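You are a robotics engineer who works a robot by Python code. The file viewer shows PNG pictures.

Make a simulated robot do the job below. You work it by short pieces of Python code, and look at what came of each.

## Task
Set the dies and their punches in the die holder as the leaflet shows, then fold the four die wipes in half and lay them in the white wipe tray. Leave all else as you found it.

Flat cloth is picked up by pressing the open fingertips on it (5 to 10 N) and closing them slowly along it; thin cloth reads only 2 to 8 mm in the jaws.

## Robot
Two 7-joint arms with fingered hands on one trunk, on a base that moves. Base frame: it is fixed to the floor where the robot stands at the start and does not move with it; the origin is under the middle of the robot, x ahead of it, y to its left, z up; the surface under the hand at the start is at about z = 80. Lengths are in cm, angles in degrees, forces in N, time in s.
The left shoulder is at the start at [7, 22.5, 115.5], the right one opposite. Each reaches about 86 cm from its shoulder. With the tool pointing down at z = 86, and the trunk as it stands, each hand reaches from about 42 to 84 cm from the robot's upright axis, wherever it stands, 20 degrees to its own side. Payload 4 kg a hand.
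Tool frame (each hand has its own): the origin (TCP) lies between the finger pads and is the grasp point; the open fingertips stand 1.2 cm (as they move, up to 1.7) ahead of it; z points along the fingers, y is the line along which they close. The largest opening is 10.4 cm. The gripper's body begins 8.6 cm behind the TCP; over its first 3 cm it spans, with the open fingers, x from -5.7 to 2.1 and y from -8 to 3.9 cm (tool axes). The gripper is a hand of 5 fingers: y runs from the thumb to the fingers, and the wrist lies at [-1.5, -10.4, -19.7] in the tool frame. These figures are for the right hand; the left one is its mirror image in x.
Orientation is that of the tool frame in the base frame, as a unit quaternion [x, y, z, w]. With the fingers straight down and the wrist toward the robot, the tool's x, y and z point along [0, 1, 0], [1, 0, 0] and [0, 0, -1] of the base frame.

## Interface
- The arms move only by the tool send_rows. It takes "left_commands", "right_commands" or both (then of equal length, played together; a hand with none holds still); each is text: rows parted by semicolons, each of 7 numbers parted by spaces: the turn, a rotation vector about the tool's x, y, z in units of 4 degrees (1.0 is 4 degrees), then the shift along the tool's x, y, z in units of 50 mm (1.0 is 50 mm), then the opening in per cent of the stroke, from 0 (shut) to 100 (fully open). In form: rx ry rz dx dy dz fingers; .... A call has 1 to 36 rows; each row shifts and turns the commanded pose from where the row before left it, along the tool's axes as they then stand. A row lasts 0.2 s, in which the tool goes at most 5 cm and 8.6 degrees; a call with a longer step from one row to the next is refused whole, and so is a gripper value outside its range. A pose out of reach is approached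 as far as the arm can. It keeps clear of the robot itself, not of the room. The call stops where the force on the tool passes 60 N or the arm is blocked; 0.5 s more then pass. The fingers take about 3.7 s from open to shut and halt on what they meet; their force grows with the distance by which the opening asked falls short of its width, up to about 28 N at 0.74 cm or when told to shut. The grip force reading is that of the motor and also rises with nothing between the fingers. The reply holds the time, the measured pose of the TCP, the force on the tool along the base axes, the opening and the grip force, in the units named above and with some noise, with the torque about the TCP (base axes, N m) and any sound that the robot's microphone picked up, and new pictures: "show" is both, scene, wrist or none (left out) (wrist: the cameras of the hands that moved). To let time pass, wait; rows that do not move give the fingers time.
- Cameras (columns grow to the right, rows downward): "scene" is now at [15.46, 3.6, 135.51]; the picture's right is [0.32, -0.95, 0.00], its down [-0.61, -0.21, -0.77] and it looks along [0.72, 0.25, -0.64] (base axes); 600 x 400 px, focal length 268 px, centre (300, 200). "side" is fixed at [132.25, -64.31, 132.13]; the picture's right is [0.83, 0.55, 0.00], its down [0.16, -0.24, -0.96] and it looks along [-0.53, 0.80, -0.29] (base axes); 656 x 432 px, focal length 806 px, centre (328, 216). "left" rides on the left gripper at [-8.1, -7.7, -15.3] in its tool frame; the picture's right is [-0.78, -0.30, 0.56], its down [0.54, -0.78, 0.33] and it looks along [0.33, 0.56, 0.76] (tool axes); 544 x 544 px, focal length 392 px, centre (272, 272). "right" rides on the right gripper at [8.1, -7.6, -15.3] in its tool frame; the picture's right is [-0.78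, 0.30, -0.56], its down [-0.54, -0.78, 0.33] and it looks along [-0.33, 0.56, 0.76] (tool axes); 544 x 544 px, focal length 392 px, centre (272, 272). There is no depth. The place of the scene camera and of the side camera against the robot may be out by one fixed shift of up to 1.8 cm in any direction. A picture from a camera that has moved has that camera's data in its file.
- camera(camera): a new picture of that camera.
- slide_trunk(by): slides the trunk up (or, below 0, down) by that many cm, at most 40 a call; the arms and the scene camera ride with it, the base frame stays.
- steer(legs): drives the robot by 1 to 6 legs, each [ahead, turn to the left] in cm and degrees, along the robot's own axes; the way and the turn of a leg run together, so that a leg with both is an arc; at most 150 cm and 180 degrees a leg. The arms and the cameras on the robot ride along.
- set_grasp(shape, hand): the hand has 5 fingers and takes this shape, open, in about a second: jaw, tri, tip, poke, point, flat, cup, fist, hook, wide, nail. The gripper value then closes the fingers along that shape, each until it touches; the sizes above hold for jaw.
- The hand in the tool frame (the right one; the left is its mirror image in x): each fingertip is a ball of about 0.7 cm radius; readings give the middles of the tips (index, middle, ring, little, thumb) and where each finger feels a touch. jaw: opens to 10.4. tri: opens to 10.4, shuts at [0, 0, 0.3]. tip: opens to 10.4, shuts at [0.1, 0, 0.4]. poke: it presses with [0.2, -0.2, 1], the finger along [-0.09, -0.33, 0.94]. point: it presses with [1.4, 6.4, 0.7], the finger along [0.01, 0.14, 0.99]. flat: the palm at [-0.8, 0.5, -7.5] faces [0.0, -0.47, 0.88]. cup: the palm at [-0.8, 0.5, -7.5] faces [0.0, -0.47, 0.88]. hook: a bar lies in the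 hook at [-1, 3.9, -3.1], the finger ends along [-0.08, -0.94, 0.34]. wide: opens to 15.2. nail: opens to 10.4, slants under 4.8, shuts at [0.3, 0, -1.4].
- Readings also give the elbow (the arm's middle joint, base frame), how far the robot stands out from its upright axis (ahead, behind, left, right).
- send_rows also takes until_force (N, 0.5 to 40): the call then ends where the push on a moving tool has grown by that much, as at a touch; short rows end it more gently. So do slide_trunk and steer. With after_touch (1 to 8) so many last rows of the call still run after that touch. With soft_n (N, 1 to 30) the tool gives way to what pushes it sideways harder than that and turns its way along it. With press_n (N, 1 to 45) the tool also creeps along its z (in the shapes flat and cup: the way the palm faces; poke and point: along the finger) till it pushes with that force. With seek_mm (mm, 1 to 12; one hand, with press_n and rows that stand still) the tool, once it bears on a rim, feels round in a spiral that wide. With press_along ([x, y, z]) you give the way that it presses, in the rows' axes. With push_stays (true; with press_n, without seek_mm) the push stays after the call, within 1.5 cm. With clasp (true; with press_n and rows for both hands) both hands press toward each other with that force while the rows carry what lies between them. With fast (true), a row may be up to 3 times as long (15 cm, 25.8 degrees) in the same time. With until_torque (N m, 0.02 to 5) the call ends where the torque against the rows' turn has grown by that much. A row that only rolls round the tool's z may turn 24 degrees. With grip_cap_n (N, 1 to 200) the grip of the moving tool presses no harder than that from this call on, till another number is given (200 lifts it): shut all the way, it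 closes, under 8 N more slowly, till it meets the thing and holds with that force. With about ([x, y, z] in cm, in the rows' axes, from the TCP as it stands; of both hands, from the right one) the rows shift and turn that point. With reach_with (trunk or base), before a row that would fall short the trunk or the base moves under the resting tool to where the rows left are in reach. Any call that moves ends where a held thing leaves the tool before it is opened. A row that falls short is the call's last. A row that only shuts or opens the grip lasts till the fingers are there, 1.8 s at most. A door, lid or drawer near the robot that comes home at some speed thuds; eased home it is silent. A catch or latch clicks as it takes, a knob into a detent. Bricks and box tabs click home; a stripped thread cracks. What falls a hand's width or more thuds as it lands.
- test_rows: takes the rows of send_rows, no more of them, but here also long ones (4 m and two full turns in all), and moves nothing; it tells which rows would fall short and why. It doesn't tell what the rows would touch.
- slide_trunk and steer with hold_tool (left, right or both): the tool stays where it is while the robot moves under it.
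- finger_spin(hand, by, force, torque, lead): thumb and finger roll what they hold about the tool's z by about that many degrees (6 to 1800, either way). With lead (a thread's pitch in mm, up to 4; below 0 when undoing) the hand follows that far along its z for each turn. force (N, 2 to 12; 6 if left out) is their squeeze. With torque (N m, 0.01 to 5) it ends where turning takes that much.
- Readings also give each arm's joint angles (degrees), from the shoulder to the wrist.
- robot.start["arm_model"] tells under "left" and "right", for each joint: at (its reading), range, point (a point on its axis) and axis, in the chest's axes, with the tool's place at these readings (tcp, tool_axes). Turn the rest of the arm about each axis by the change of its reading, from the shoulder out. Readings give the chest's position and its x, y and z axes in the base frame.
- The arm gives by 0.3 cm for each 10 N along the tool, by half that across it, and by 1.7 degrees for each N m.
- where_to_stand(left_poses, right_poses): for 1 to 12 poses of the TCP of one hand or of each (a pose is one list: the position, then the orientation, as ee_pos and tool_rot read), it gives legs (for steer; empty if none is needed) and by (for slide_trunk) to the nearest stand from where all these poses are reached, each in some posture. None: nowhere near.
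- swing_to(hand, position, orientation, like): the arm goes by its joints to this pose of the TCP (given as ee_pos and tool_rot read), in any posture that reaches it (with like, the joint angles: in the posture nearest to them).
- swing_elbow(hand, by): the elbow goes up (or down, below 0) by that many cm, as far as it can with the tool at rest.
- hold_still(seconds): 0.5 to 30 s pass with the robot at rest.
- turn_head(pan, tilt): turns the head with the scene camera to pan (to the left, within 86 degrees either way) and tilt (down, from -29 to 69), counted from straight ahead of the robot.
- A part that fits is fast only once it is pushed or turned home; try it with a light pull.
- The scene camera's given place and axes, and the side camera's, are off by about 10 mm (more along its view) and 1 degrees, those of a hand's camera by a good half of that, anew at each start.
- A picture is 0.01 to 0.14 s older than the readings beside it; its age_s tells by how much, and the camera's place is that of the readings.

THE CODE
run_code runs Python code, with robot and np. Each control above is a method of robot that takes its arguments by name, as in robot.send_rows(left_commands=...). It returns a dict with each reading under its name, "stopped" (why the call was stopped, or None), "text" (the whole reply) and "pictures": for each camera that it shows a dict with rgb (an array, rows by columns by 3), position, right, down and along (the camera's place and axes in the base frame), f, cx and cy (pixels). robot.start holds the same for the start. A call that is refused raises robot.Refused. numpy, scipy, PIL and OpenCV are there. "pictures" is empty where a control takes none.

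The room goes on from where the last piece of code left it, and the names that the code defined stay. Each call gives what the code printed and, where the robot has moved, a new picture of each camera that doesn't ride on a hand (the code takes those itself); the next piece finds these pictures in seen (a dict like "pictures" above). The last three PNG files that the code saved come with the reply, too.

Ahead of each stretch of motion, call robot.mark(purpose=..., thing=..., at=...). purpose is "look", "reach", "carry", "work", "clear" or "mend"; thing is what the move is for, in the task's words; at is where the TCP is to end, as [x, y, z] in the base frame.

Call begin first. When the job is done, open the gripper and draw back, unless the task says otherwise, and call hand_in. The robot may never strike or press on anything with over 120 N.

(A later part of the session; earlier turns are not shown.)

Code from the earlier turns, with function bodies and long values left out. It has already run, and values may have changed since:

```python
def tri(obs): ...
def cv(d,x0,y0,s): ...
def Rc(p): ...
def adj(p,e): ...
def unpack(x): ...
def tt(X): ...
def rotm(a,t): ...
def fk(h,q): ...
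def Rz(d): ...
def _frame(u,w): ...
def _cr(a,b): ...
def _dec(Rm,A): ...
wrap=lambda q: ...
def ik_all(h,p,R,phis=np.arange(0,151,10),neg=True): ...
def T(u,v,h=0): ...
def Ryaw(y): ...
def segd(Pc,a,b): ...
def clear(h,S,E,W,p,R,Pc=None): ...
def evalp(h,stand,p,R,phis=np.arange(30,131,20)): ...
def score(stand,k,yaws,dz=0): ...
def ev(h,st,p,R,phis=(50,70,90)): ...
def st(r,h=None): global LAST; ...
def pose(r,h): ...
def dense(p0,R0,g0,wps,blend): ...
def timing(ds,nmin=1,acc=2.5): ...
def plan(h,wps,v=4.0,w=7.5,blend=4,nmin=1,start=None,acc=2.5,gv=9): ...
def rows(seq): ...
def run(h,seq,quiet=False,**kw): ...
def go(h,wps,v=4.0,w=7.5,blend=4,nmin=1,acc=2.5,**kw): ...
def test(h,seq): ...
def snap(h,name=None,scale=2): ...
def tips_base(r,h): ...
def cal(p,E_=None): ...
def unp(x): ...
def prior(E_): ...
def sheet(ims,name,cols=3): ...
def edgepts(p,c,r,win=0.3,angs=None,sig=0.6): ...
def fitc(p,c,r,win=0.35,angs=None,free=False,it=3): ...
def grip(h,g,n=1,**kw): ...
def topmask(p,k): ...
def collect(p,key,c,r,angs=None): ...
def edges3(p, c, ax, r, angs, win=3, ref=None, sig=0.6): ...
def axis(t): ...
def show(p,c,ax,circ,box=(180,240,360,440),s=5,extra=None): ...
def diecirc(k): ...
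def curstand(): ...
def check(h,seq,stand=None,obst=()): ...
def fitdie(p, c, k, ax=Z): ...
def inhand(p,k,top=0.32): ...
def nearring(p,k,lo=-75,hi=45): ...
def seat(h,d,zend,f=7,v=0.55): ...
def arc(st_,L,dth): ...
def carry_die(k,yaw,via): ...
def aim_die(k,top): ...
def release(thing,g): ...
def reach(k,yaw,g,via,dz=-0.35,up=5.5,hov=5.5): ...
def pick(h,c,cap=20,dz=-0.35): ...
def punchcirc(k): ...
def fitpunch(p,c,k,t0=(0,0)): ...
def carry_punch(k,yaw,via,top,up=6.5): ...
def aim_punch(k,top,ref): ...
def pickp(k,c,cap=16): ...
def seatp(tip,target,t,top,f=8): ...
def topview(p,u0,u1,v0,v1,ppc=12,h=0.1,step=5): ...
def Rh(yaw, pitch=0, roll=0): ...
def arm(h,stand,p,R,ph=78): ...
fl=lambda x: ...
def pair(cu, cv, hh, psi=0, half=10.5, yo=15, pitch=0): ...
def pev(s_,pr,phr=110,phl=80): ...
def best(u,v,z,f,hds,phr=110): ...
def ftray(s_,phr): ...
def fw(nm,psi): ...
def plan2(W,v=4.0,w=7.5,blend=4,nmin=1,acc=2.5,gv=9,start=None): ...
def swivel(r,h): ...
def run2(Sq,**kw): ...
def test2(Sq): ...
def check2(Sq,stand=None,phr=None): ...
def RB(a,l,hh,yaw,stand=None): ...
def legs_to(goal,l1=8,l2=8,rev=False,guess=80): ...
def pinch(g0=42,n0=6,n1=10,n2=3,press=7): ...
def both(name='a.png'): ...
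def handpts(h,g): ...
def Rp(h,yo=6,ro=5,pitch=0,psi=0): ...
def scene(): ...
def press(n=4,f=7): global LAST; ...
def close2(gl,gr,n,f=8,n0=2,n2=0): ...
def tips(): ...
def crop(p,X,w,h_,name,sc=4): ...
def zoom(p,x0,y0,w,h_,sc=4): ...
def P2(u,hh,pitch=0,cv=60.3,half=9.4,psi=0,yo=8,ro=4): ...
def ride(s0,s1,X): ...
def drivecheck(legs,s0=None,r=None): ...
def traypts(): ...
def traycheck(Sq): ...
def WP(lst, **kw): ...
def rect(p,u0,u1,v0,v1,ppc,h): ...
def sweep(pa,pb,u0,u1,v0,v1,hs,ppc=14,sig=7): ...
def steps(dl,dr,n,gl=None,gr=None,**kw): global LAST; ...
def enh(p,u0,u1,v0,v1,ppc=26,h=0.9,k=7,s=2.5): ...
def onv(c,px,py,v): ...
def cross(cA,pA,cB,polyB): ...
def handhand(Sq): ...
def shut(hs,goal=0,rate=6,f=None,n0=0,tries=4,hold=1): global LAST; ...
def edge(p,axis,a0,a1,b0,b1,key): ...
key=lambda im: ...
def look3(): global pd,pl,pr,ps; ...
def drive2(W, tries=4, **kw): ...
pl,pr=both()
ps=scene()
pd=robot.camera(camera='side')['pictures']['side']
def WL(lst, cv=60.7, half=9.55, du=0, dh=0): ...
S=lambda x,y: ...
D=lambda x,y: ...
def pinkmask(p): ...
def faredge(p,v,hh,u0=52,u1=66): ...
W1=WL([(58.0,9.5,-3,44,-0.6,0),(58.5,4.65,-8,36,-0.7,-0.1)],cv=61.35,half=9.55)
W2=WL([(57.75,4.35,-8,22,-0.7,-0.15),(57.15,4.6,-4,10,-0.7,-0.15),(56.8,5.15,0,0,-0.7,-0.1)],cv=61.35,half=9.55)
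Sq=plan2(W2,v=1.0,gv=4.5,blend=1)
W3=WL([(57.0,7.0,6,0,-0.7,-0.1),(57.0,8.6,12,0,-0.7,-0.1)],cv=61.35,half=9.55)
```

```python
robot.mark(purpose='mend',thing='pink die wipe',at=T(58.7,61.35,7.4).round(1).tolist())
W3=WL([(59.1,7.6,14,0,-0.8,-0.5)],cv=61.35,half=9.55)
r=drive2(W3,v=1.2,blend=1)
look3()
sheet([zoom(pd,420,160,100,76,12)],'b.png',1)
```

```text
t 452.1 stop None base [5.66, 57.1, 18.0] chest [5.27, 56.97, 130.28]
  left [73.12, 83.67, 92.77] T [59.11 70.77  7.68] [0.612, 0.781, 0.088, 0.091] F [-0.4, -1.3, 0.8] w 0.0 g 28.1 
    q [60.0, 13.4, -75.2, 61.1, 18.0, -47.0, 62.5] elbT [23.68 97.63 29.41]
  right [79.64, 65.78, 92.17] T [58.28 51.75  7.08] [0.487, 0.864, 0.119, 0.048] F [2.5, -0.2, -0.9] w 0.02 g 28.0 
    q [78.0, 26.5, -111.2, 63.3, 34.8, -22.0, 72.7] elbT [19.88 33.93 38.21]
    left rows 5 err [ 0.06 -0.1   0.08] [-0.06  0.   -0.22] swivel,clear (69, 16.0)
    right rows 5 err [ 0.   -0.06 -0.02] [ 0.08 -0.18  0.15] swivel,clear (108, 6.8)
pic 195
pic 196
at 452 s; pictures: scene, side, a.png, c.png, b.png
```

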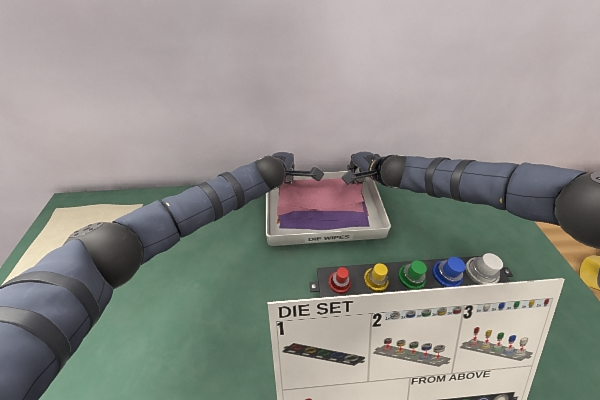

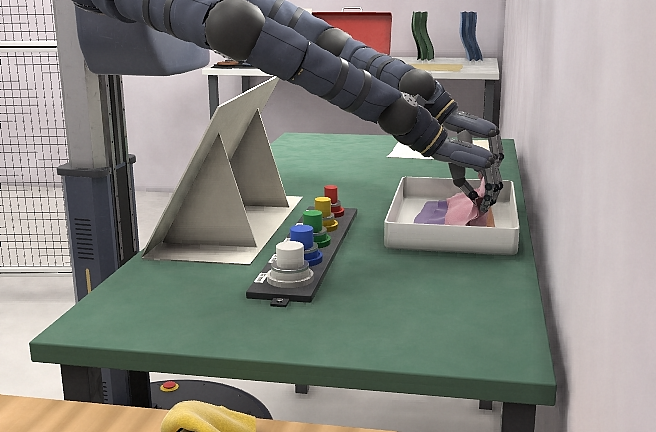

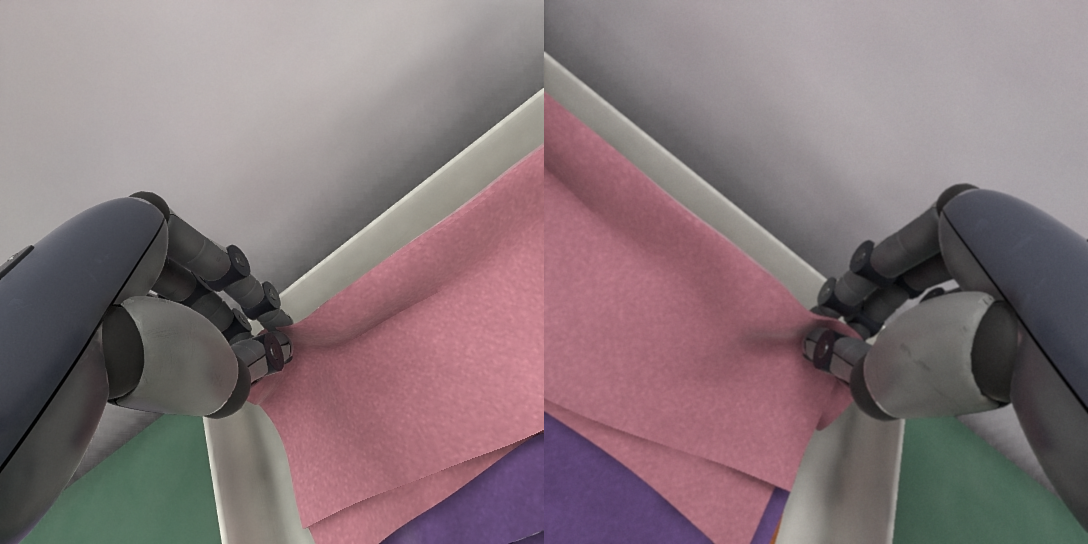

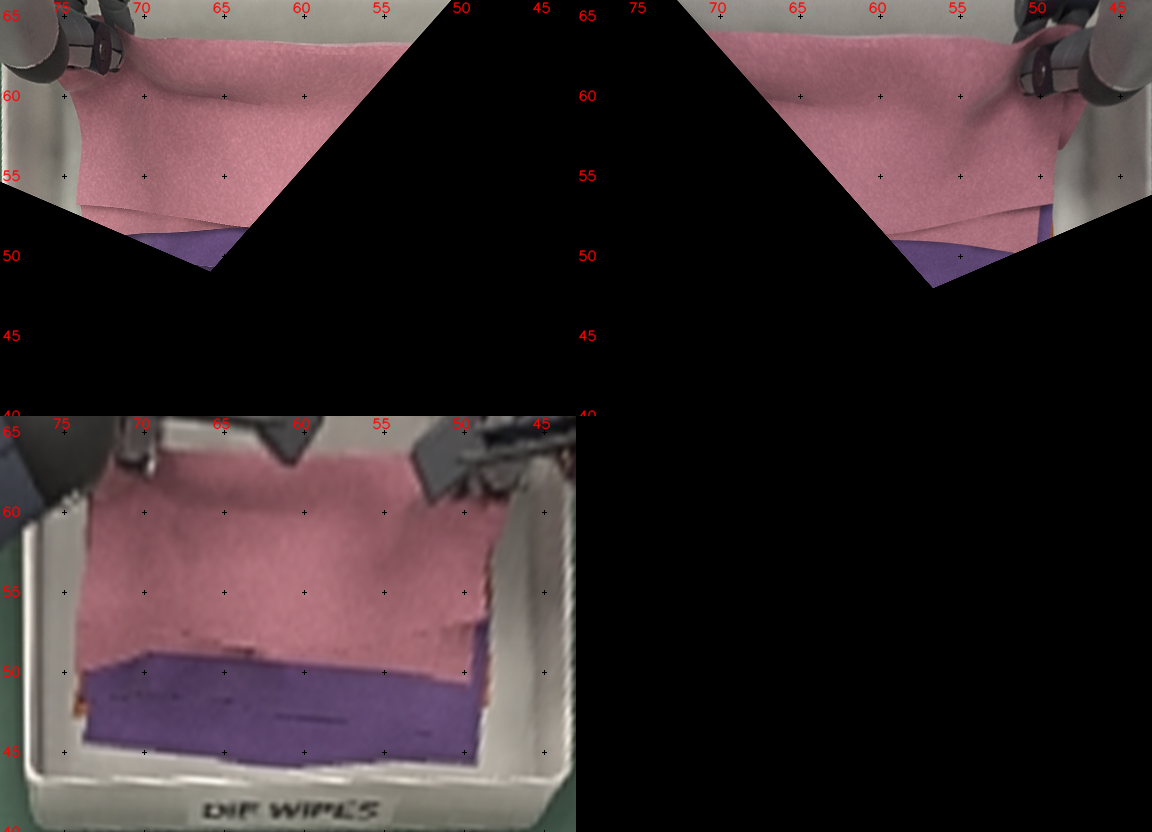

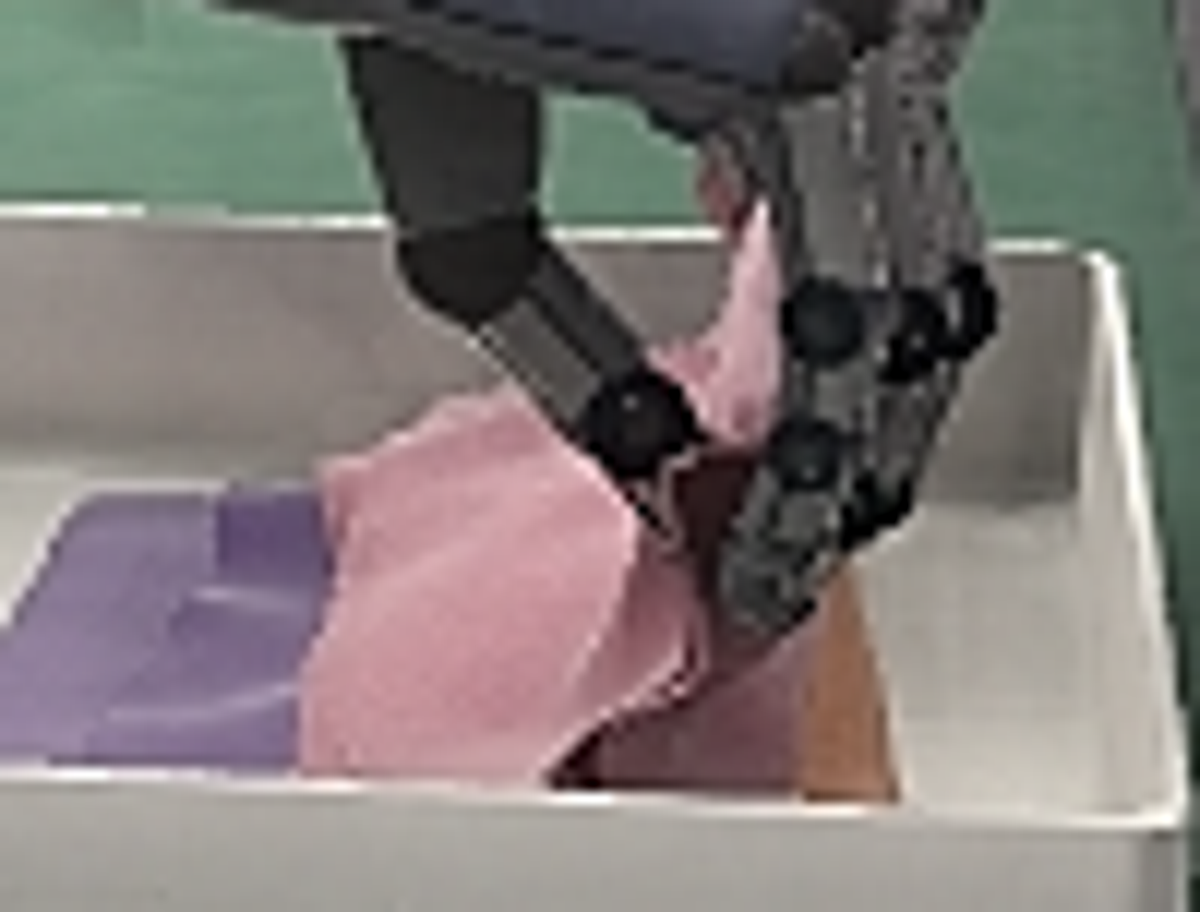

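```python
robot.mark(purpose='mend',thing='pink die wipe',at=T(56.2,61.35,4.8).round(1).tolist())
W3=WL([(60.3,6.2,6,0,-0.6,-0.3),(60.2,4.9,-4,0,-0.5,-0.1),(56.6,4.9,-9,0,-0.8,-0.1)],cv=61.35,half=9.55)
Sq=plan2(W3,v=1.2,blend=1);traycheck(Sq);check2(Sq)
r=drive2(W3,v=1.2,blend=1)
look3()
sheet([zoom(pd,420,160,100,76,12)],'b.png',1)
```

```text
left tray clear (1.1, 5)
right tray clear (1.8, 5)
left phi 69 reach max 62.5 margin 25 arm clear 13.6 hand clear (23.1, 0)
right phi 108 reach max 62.3 margin 32 arm clear 6.4 hand clear (22.2, 0)
hand-hand 1.1 rows 9
t 454.3 stop None base [5.66, 57.1, 18.0] chest [5.28, 56.98, 130.29]
  left [70.73, 82.89, 89.92] T [56.61 70.97  4.83] [0.607, 0.79, -0.084, -0.009] F [0.1, -1.0, -0.3] w 0.0 g 27.9 
    q [63.8, 5.7, -70.6, 42.8, 47.3, -55.1, 38.2] elbT [24.85 93.14 31.21]
  right [77.37, 64.93, 89.94] T [55.86 51.84  4.85] [0.496, 0.864, -0.039, -0.073] F [2.2, 1.1, -1.5] w 0.02 g 28.3 
    q [81.1, 17.1, -117.4, 45.6, 100.5, -33.7, 19.9] elbT [22.32 38.76 39.31]
    left rows 9 err [-0.02  0.07 -0.07] [ 0.15 -0.06  0.07] swivel,clear (65, 14.9)
    right rows 9 err [0.04 0.05 0.05] [ 0.03 -0.35  0.06] swivel,clear (115, 8.4)
pic 197
pic 198
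at 454 s; pictures: scene, side, a.png, c.png, b.png
```

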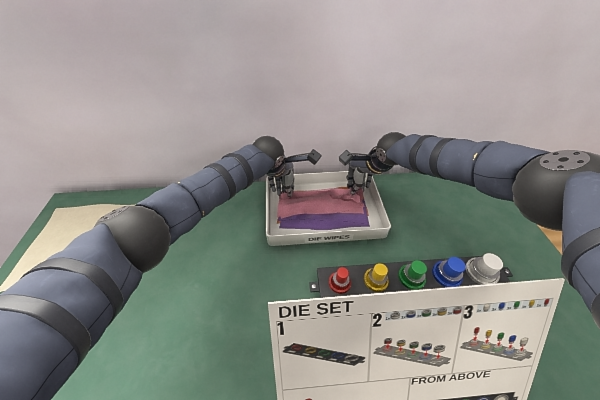

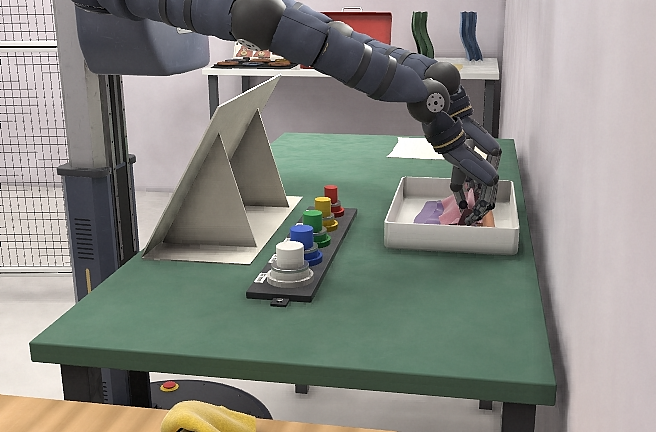

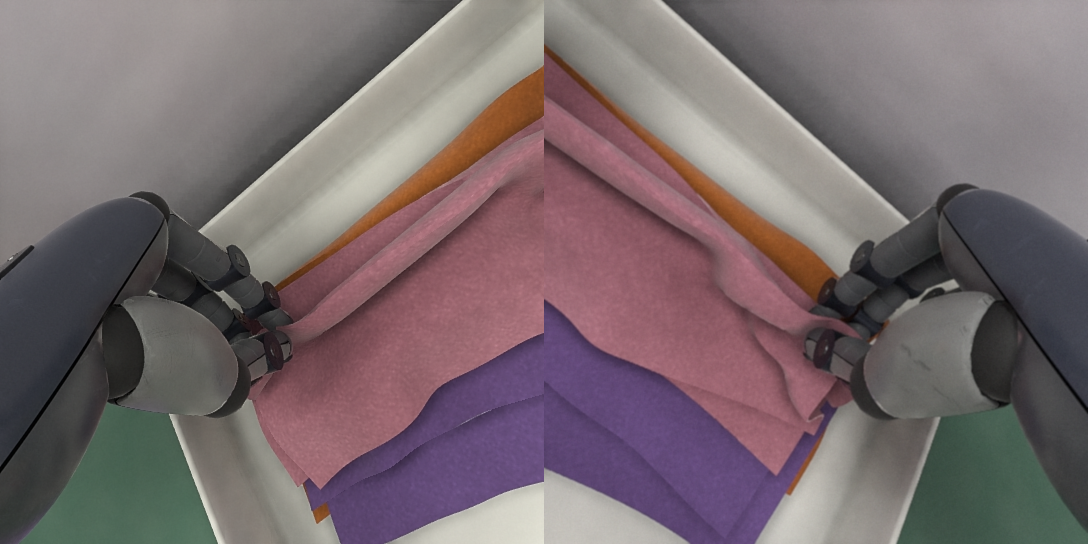

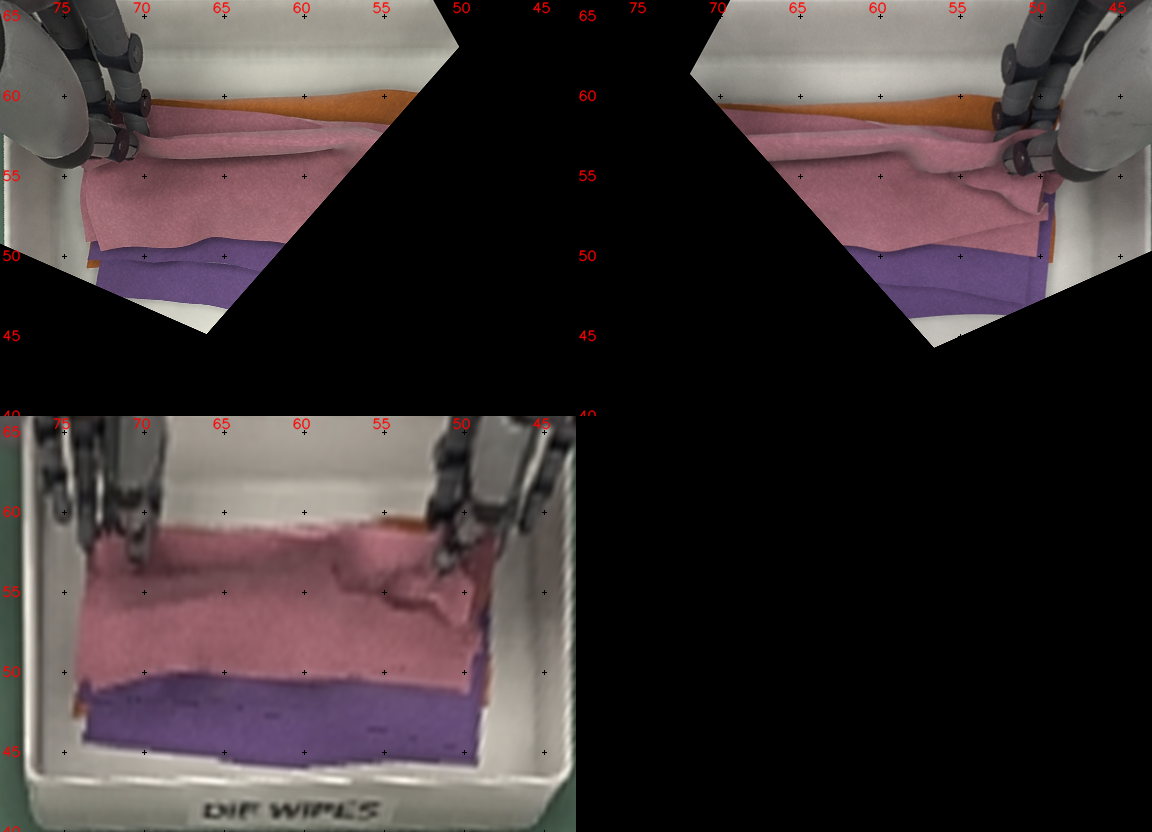

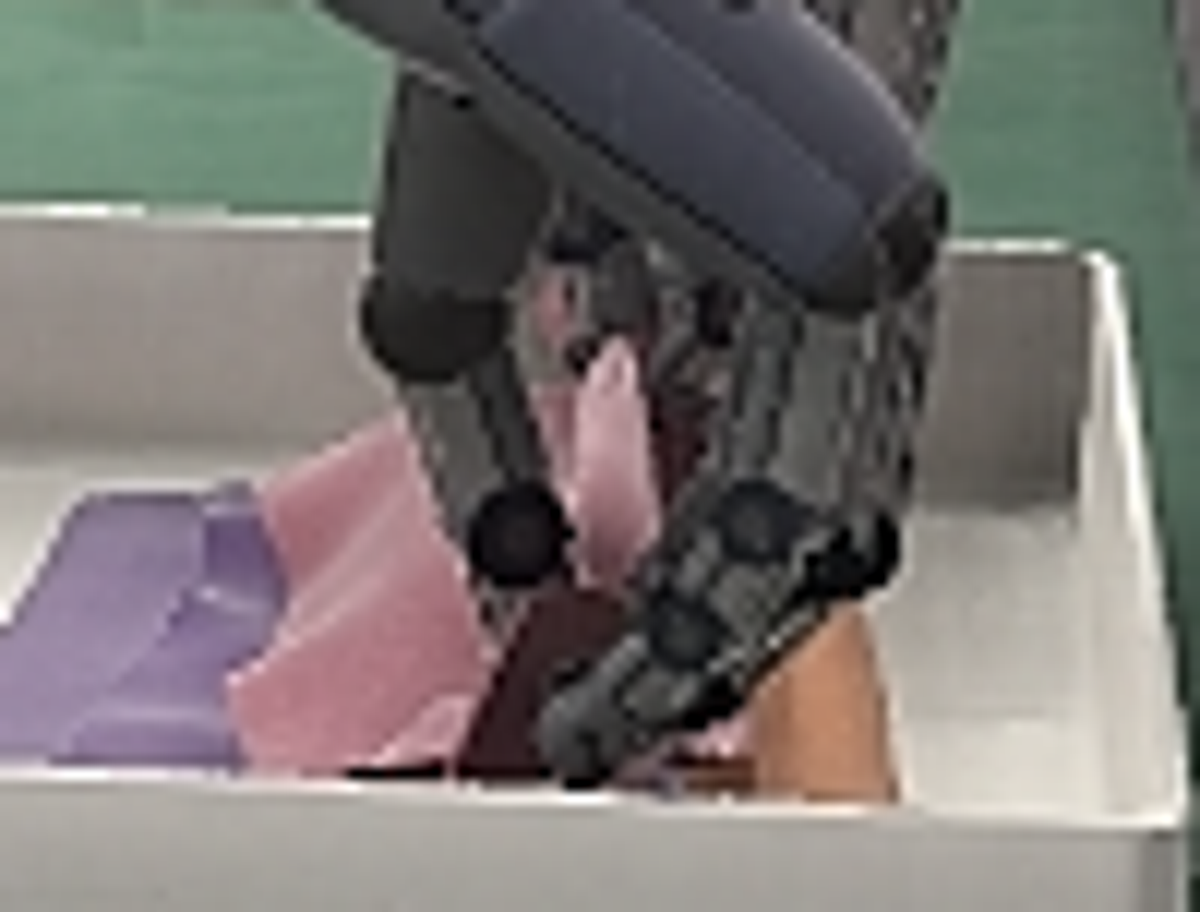

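```python
robot.mark(purpose='mend',thing='pink die wipe',at=T(53.3,61.35,4.3).round(1).tolist())
W3=WL([(54.0,4.55,-9,0,-1.4,-0.45)],cv=61.35,half=9.55)
Sq=plan2(W3,v=1.2,blend=1);traycheck(Sq);check2(Sq)
r=drive2(W3,v=1.2,blend=1)
look3()
sheet([zoom(pd,420,160,100,76,12)],'b.png',1)
```

```text
left tray clear (1.0, 0)
right tray clear (1.7, 3)
left phi 65 reach max 61.0 margin 29 arm clear 14.9 hand clear (25.4, 6)
right phi 115 reach max 60.6 margin 29 arm clear 8.3 hand clear (24.0, 6)
hand-hand 1.1 rows 6
t 455.9 stop None base [5.66, 57.1, 18.0] chest [5.27, 56.98, 130.21]
  left [68.37, 81.85, 89.66] T [54.03 70.91  4.57] [0.608, 0.79, -0.084, -0.01] F [1.2, -2.1, 0.5] w 0.0 g 27.3 
    q [62.3, 10.5, -73.4, 54.0, 45.2, -57.8, 45.5] elbT [24.39 95.93 30.41]
  right [74.35, 63.64, 89.16] T [52.57 51.8   4.07] [0.496, 0.864, -0.043, -0.076] F [1.6, 2.2, -1.2] w 0.02 g 28.0 
    q [85.2, 21.1, -124.9, 58.1, 95.2, -29.1, 31.9] elbT [21.67 36.43 41.41]
    left rows 6 err [0.01 0.05 0.02] [ 0.22  0.02 -0.03] swivel,clear (68, 16.2)
    right rows 6 err [-0.01 -0.04 -0.03] [-0.19  0.18  0.08] swivel,clear (121, 10.1)
pic 199
pic 200
at 456 s; pictures: scene, side, a.png, c.png, b.png
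```

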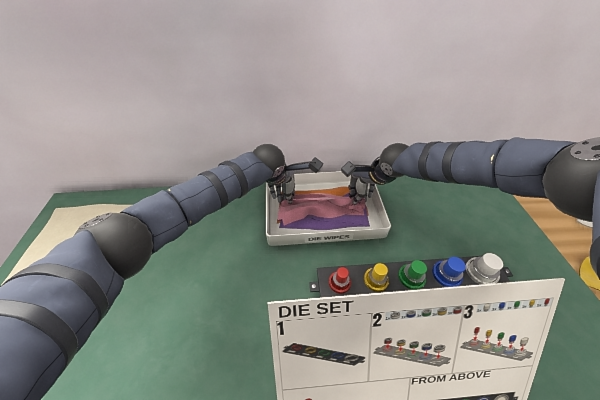

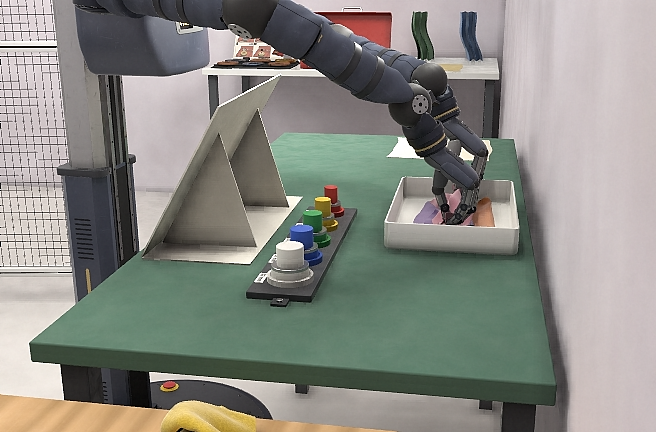

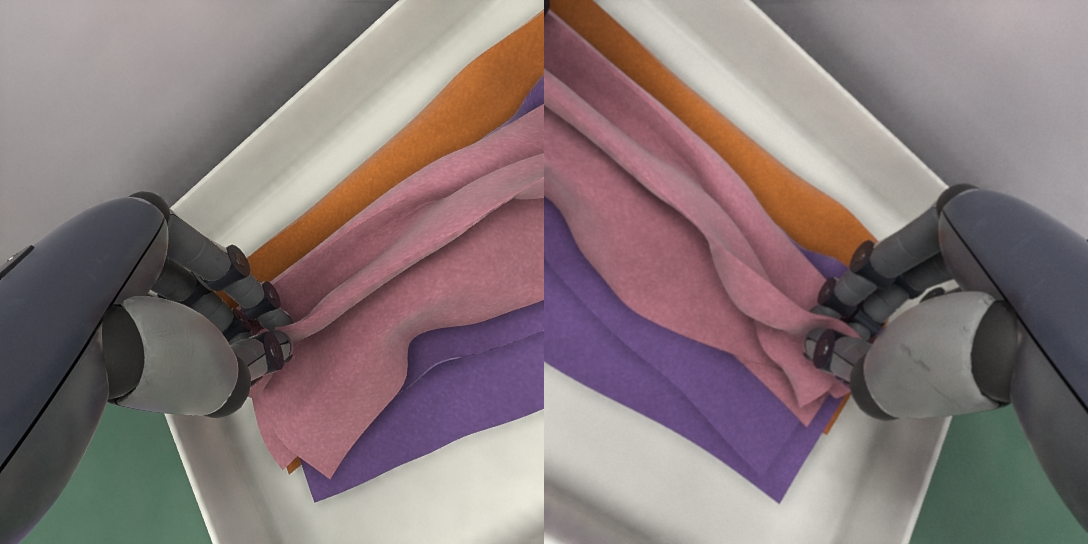

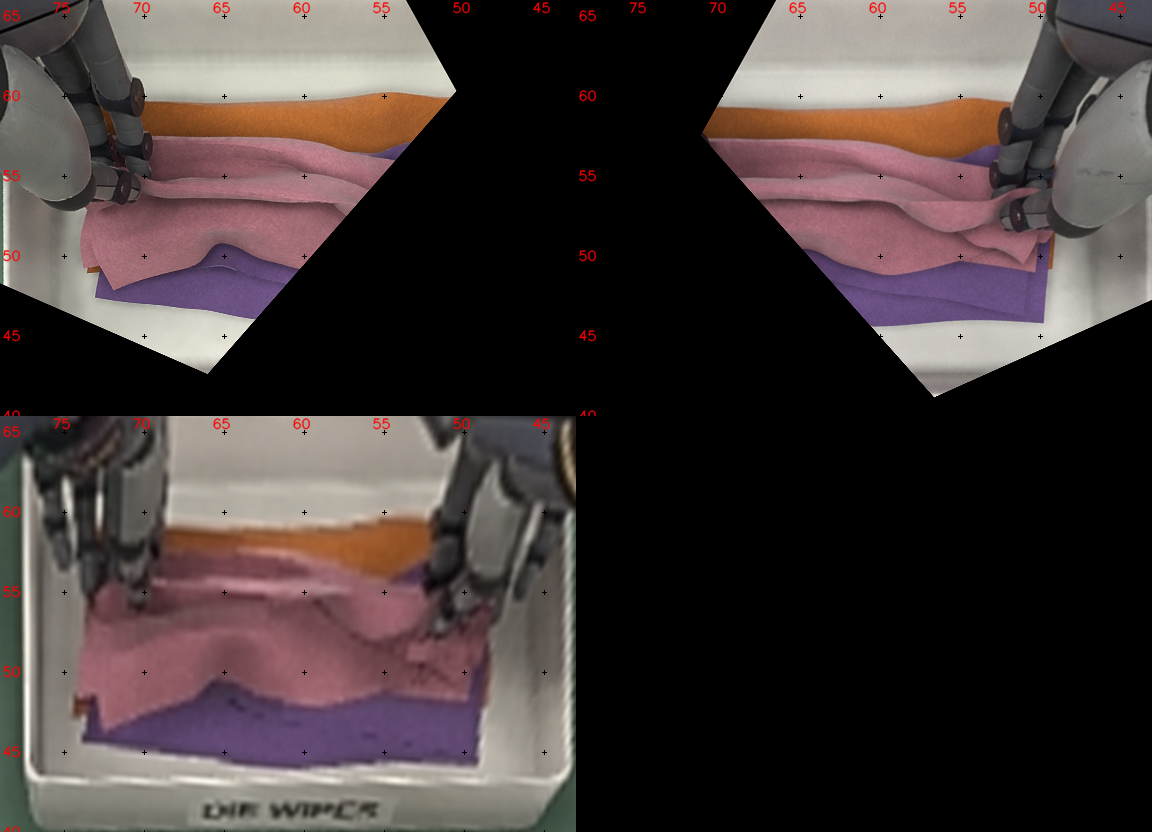

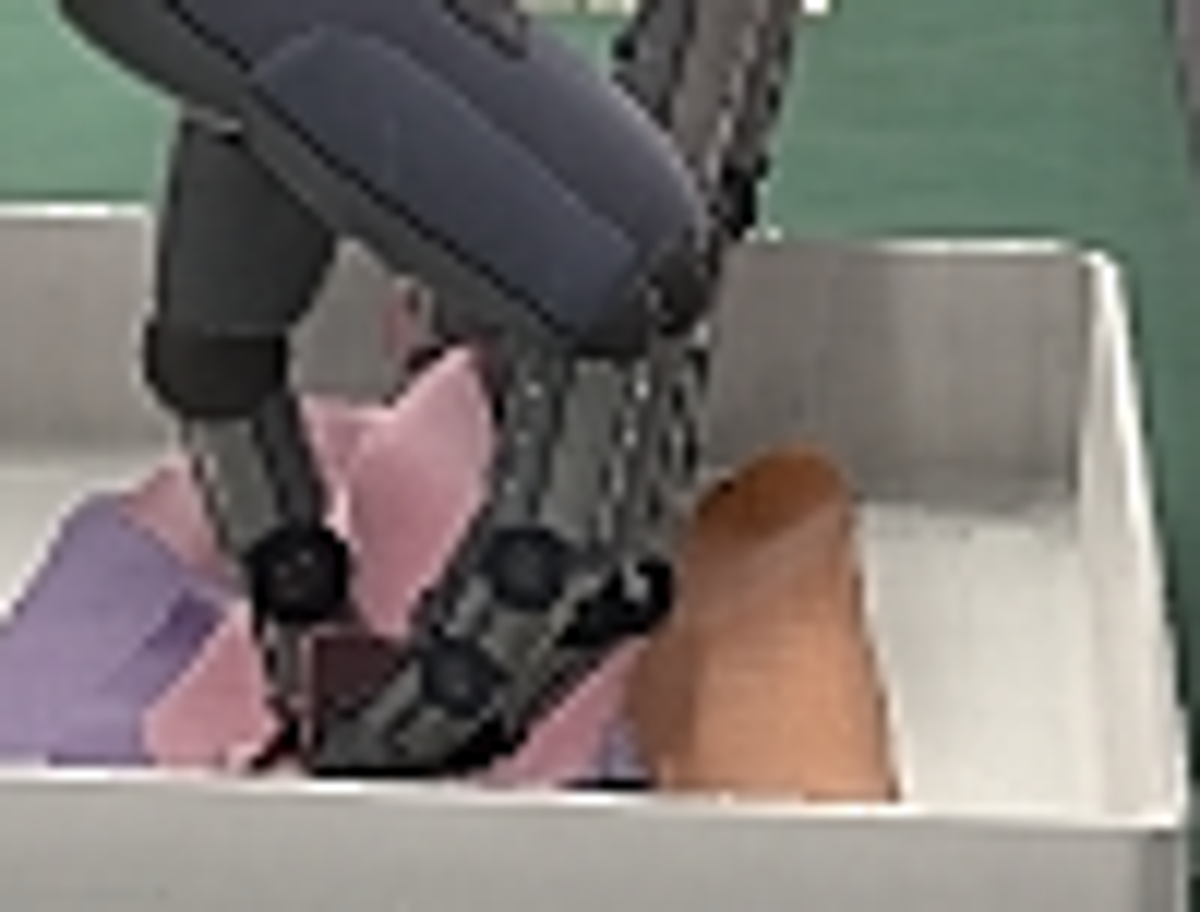

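```python
robot.mark(purpose='mend',thing='pink die wipe',at=T(47.8,61.2,19.5).round(1).tolist())
W3=WL([(53.5,9,-4,0,-0.9,-0.3),(51,16,0,0,-0.3,0),(47.8,19.5,2,0,0,0)],cv=61.2,half=9.55)
Sq=plan2(W3,v=2.0,blend=3);traycheck(Sq);check2(Sq)
r=drive2(W3,v=2.0,blend=3)
HT=2
look3()
sheet([zoom(pd,380,110,150,125,8)],'b.png',1)
```

```text
left tray clear (1.0, 0)
right tray clear (1.7, 0)
left phi 68 reach max 58.9 margin 33 arm clear 16.2 hand clear (18.6, 11)
right phi 121 reach max 57.9 margin 17 arm clear 10.0 hand clear (18.6, 11)
hand-hand 1.1 rows 11
t 458.5 stop None base [5.66, 57.1, 18.0] chest [5.28, 56.99, 130.11]
  left [62.68, 79.33, 104.61] T [47.81 70.77 19.52] [0.612, 0.79, -0.006, 0.041] F [1.2, -0.3, -1.2] w 0.0 g 28.3 
    q [68.2, 23.8, -71.9, 94.0, 37.5, -77.6, 63.8] elbT [ 24.63 103.3   34.11]
  right [70.0, 61.67, 104.62] T [47.8  51.65 19.53] [0.497, 0.867, 0.036, -0.017] F [1.2, -0.2, -4.0] w 0.02 g 27.5 
    q [103.4, 39.5, -120.4, 95.6, 63.3, -38.8, 63.0] elbT [15.93 27.55 50.21]
    left rows 11 err [0.   0.02 0.02] [-0.49  0.08 -0.01] swivel,clear (70, 17.6)
    right rows 11 err [ 0.   -0.    0.03] [ 0.09 -0.03 -0.25] swivel,clear (113, 15.6)
pic 201
pic 202
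at 459 s; pictures: scene, side, a.png, c.png, b.png
```

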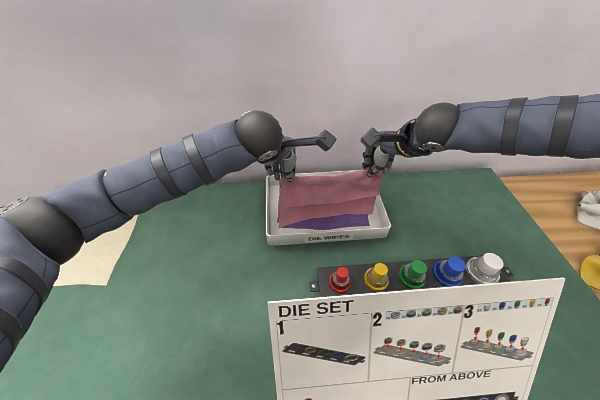

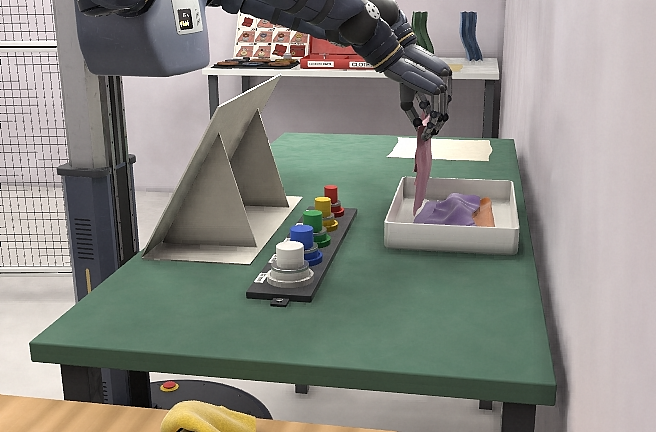

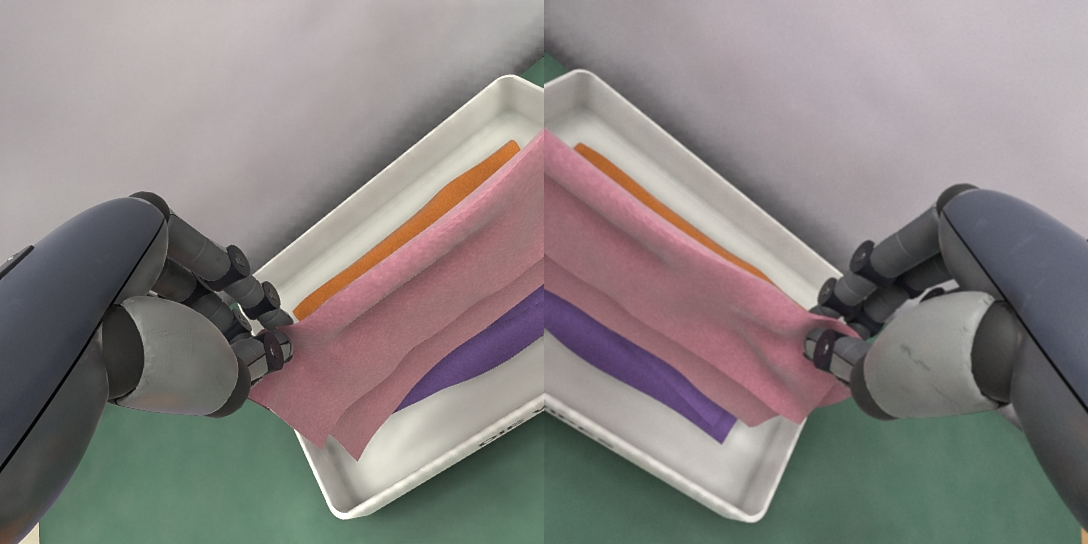

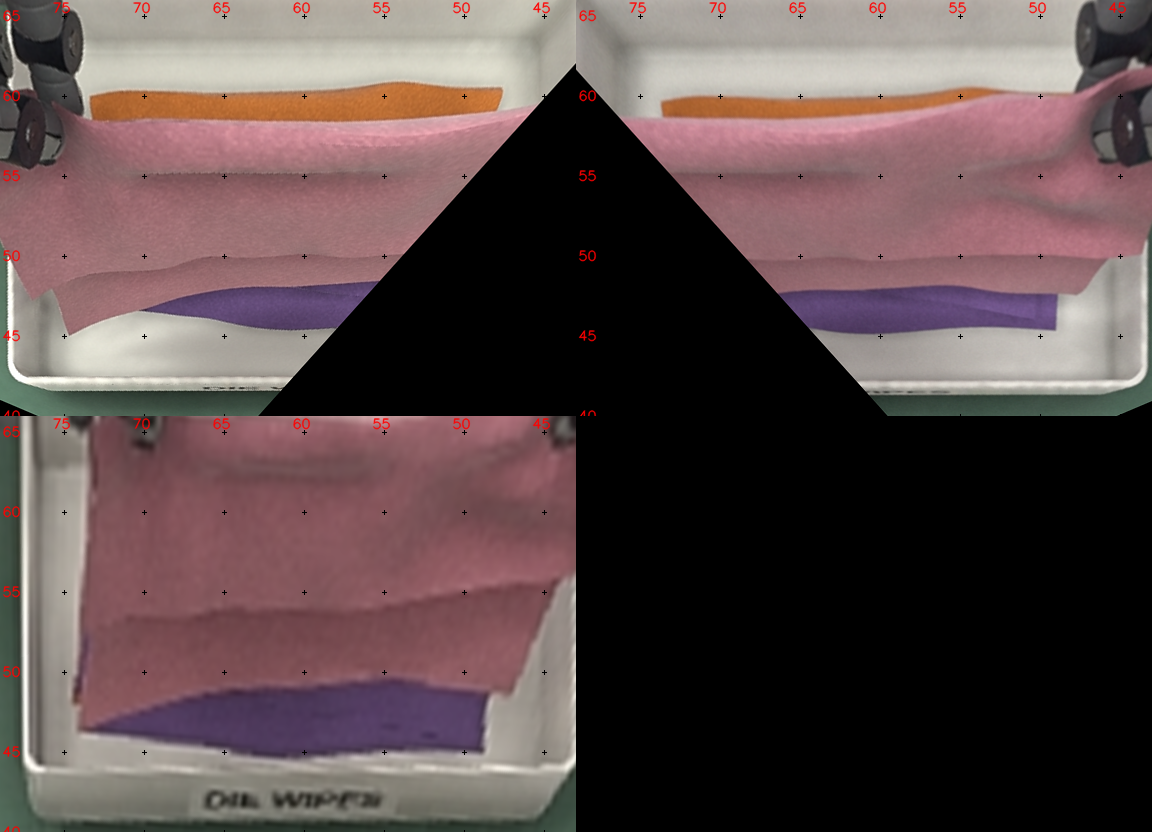

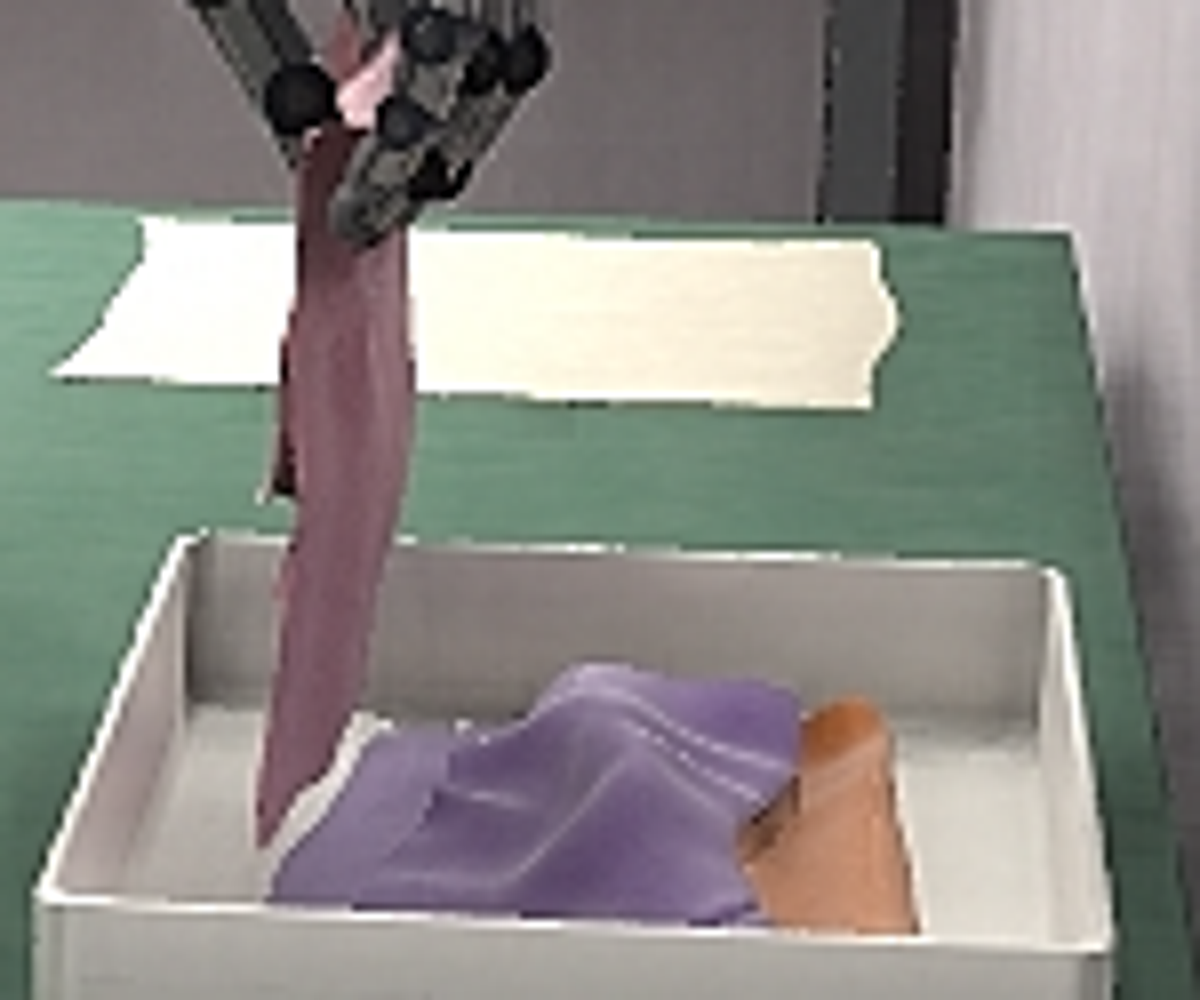

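```python
sheet([zoom(ps,265,160,135,80,10)],'a.png',1)
D=lambda x,y:(380+x/8,110+y/8)
for nm,obs in {'longR':[(pr,752-544,428),(pd,*D(263,847))],'shortR':[(pr,800-544,424),(pd,*D(262,498))]}.items():
    X,e=tri([(cal(p),u,v) for p,u,v in obs]);print(nm,tt(X),e)
```

```text
longR [46.51 48.47  5.26] [array([-1. ,  2.3]), array([ 0.9, -0.2])]
shortR [46.1  48.52 13.12] [array([ 0.2, -0.5]), array([-0.2,  0. ])]
at 459 s; pictures: a.png
```

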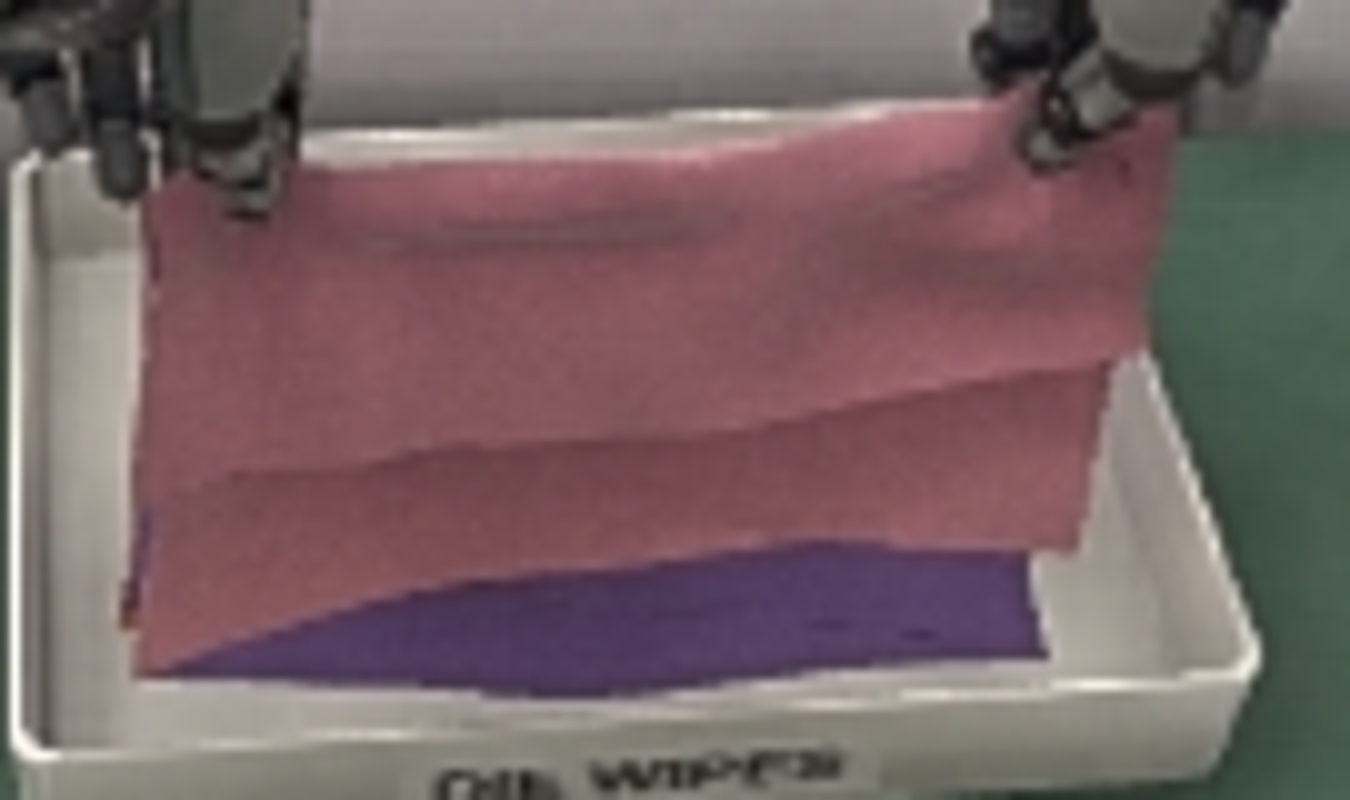

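```python
S=lambda x,y:(265+x/10,160+y/10)
for nm,obs in {'longR':[(pr,752-544,428),(pd,*D(263,847)),(ps,*S(1077,555))],'shortR':[(pr,800-544,424),(pd,*D(262,498)),(ps,*S(1143,348))],
  'longL':[(pl,358,461),(ps,*S(135,677))],'shortL':[(pl,320,447),(ps,*S(150,515))]}.items():
    X,e=tri([(cal(p),u,v) for p,u,v in obs]);print(nm,tt(X),e)
```

```text
longR [46.41 48.38  5.17] [array([-1.2,  4.3]), array([0.3, 0.5]), array([-0.5, -0.9])]
shortR [46.14 48.39 13.21] [array([ 2.9, -0.1]), array([ 0. , -0.2]), array([-0.5,  0.6])]
longL [44.58 73.94  4.4 ] [array([-0.6,  0. ]), array([0.1, 0.1])]
shortL [44.83 73.38 11.13] [array([4.2, 0.4]), array([-0.8, -0.6])]
at 459 s; pictures: none, as the robot has not moved
```

```python
sheet([zoom(pl,230,270,150,200,5),zoom(pr,165,270,170,200,5)],'a.png',2)
sheet([zoom(pd,400,105,55,75,14)],'b.png',1)
tips()
```

```text
Traceback (most recent call last):
  File "code182", line 1, in <module>
    sheet([zoom(pl,230,270,150,200,5),zoom(pr,165,270,170,200,5)],'a.png',2)
    ~~~~~^^^^^^^^^^^^^^^^^^^^^^^^^^^^^^^^^^^^^^^^^^^^^^^^^^^^^^^^^^^^^^^^^^^
  File "code15", line 16, in sheet
    for i,im in enumerate(ims): out[i//cols*h:(i//cols+1)*h,i%cols*w:(i%cols+1)*w]=im
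                                ~~~^^^^^^^^^^^^^^^^^^^^^^^^^^^^^^^^^^^^^^^^^^^^^^^
ValueError: could not broadcast input array from shape (1000,850,3) into shape (1000,750,3)
at 459 s; pictures: none, as the robot has not moved
```

```python
sheet([zoom(pl,210,270,170,200,5),zoom(pr,165,270,170,200,5)],'a.png',2)
sheet([zoom(pd,400,105,55,75,14)],'b.png',1)
tips()
```

```text
left [array([48.65, 69.97, 19.19]), array([48.12, 71.95, 19.01]), array([48.23, 73.52, 19.15]), array([48.61, 75.13, 20.44]), array([47.67, 70.63, 19.37])]
right [array([48.77, 52.42, 19.15]), array([48.37, 50.61, 19.25]), array([48.31, 48.87, 19.33]), array([48.68, 47.37, 20.51]), array([47.54, 51.88, 19.39])]
at 459 s; pictures: a.png, b.png
```

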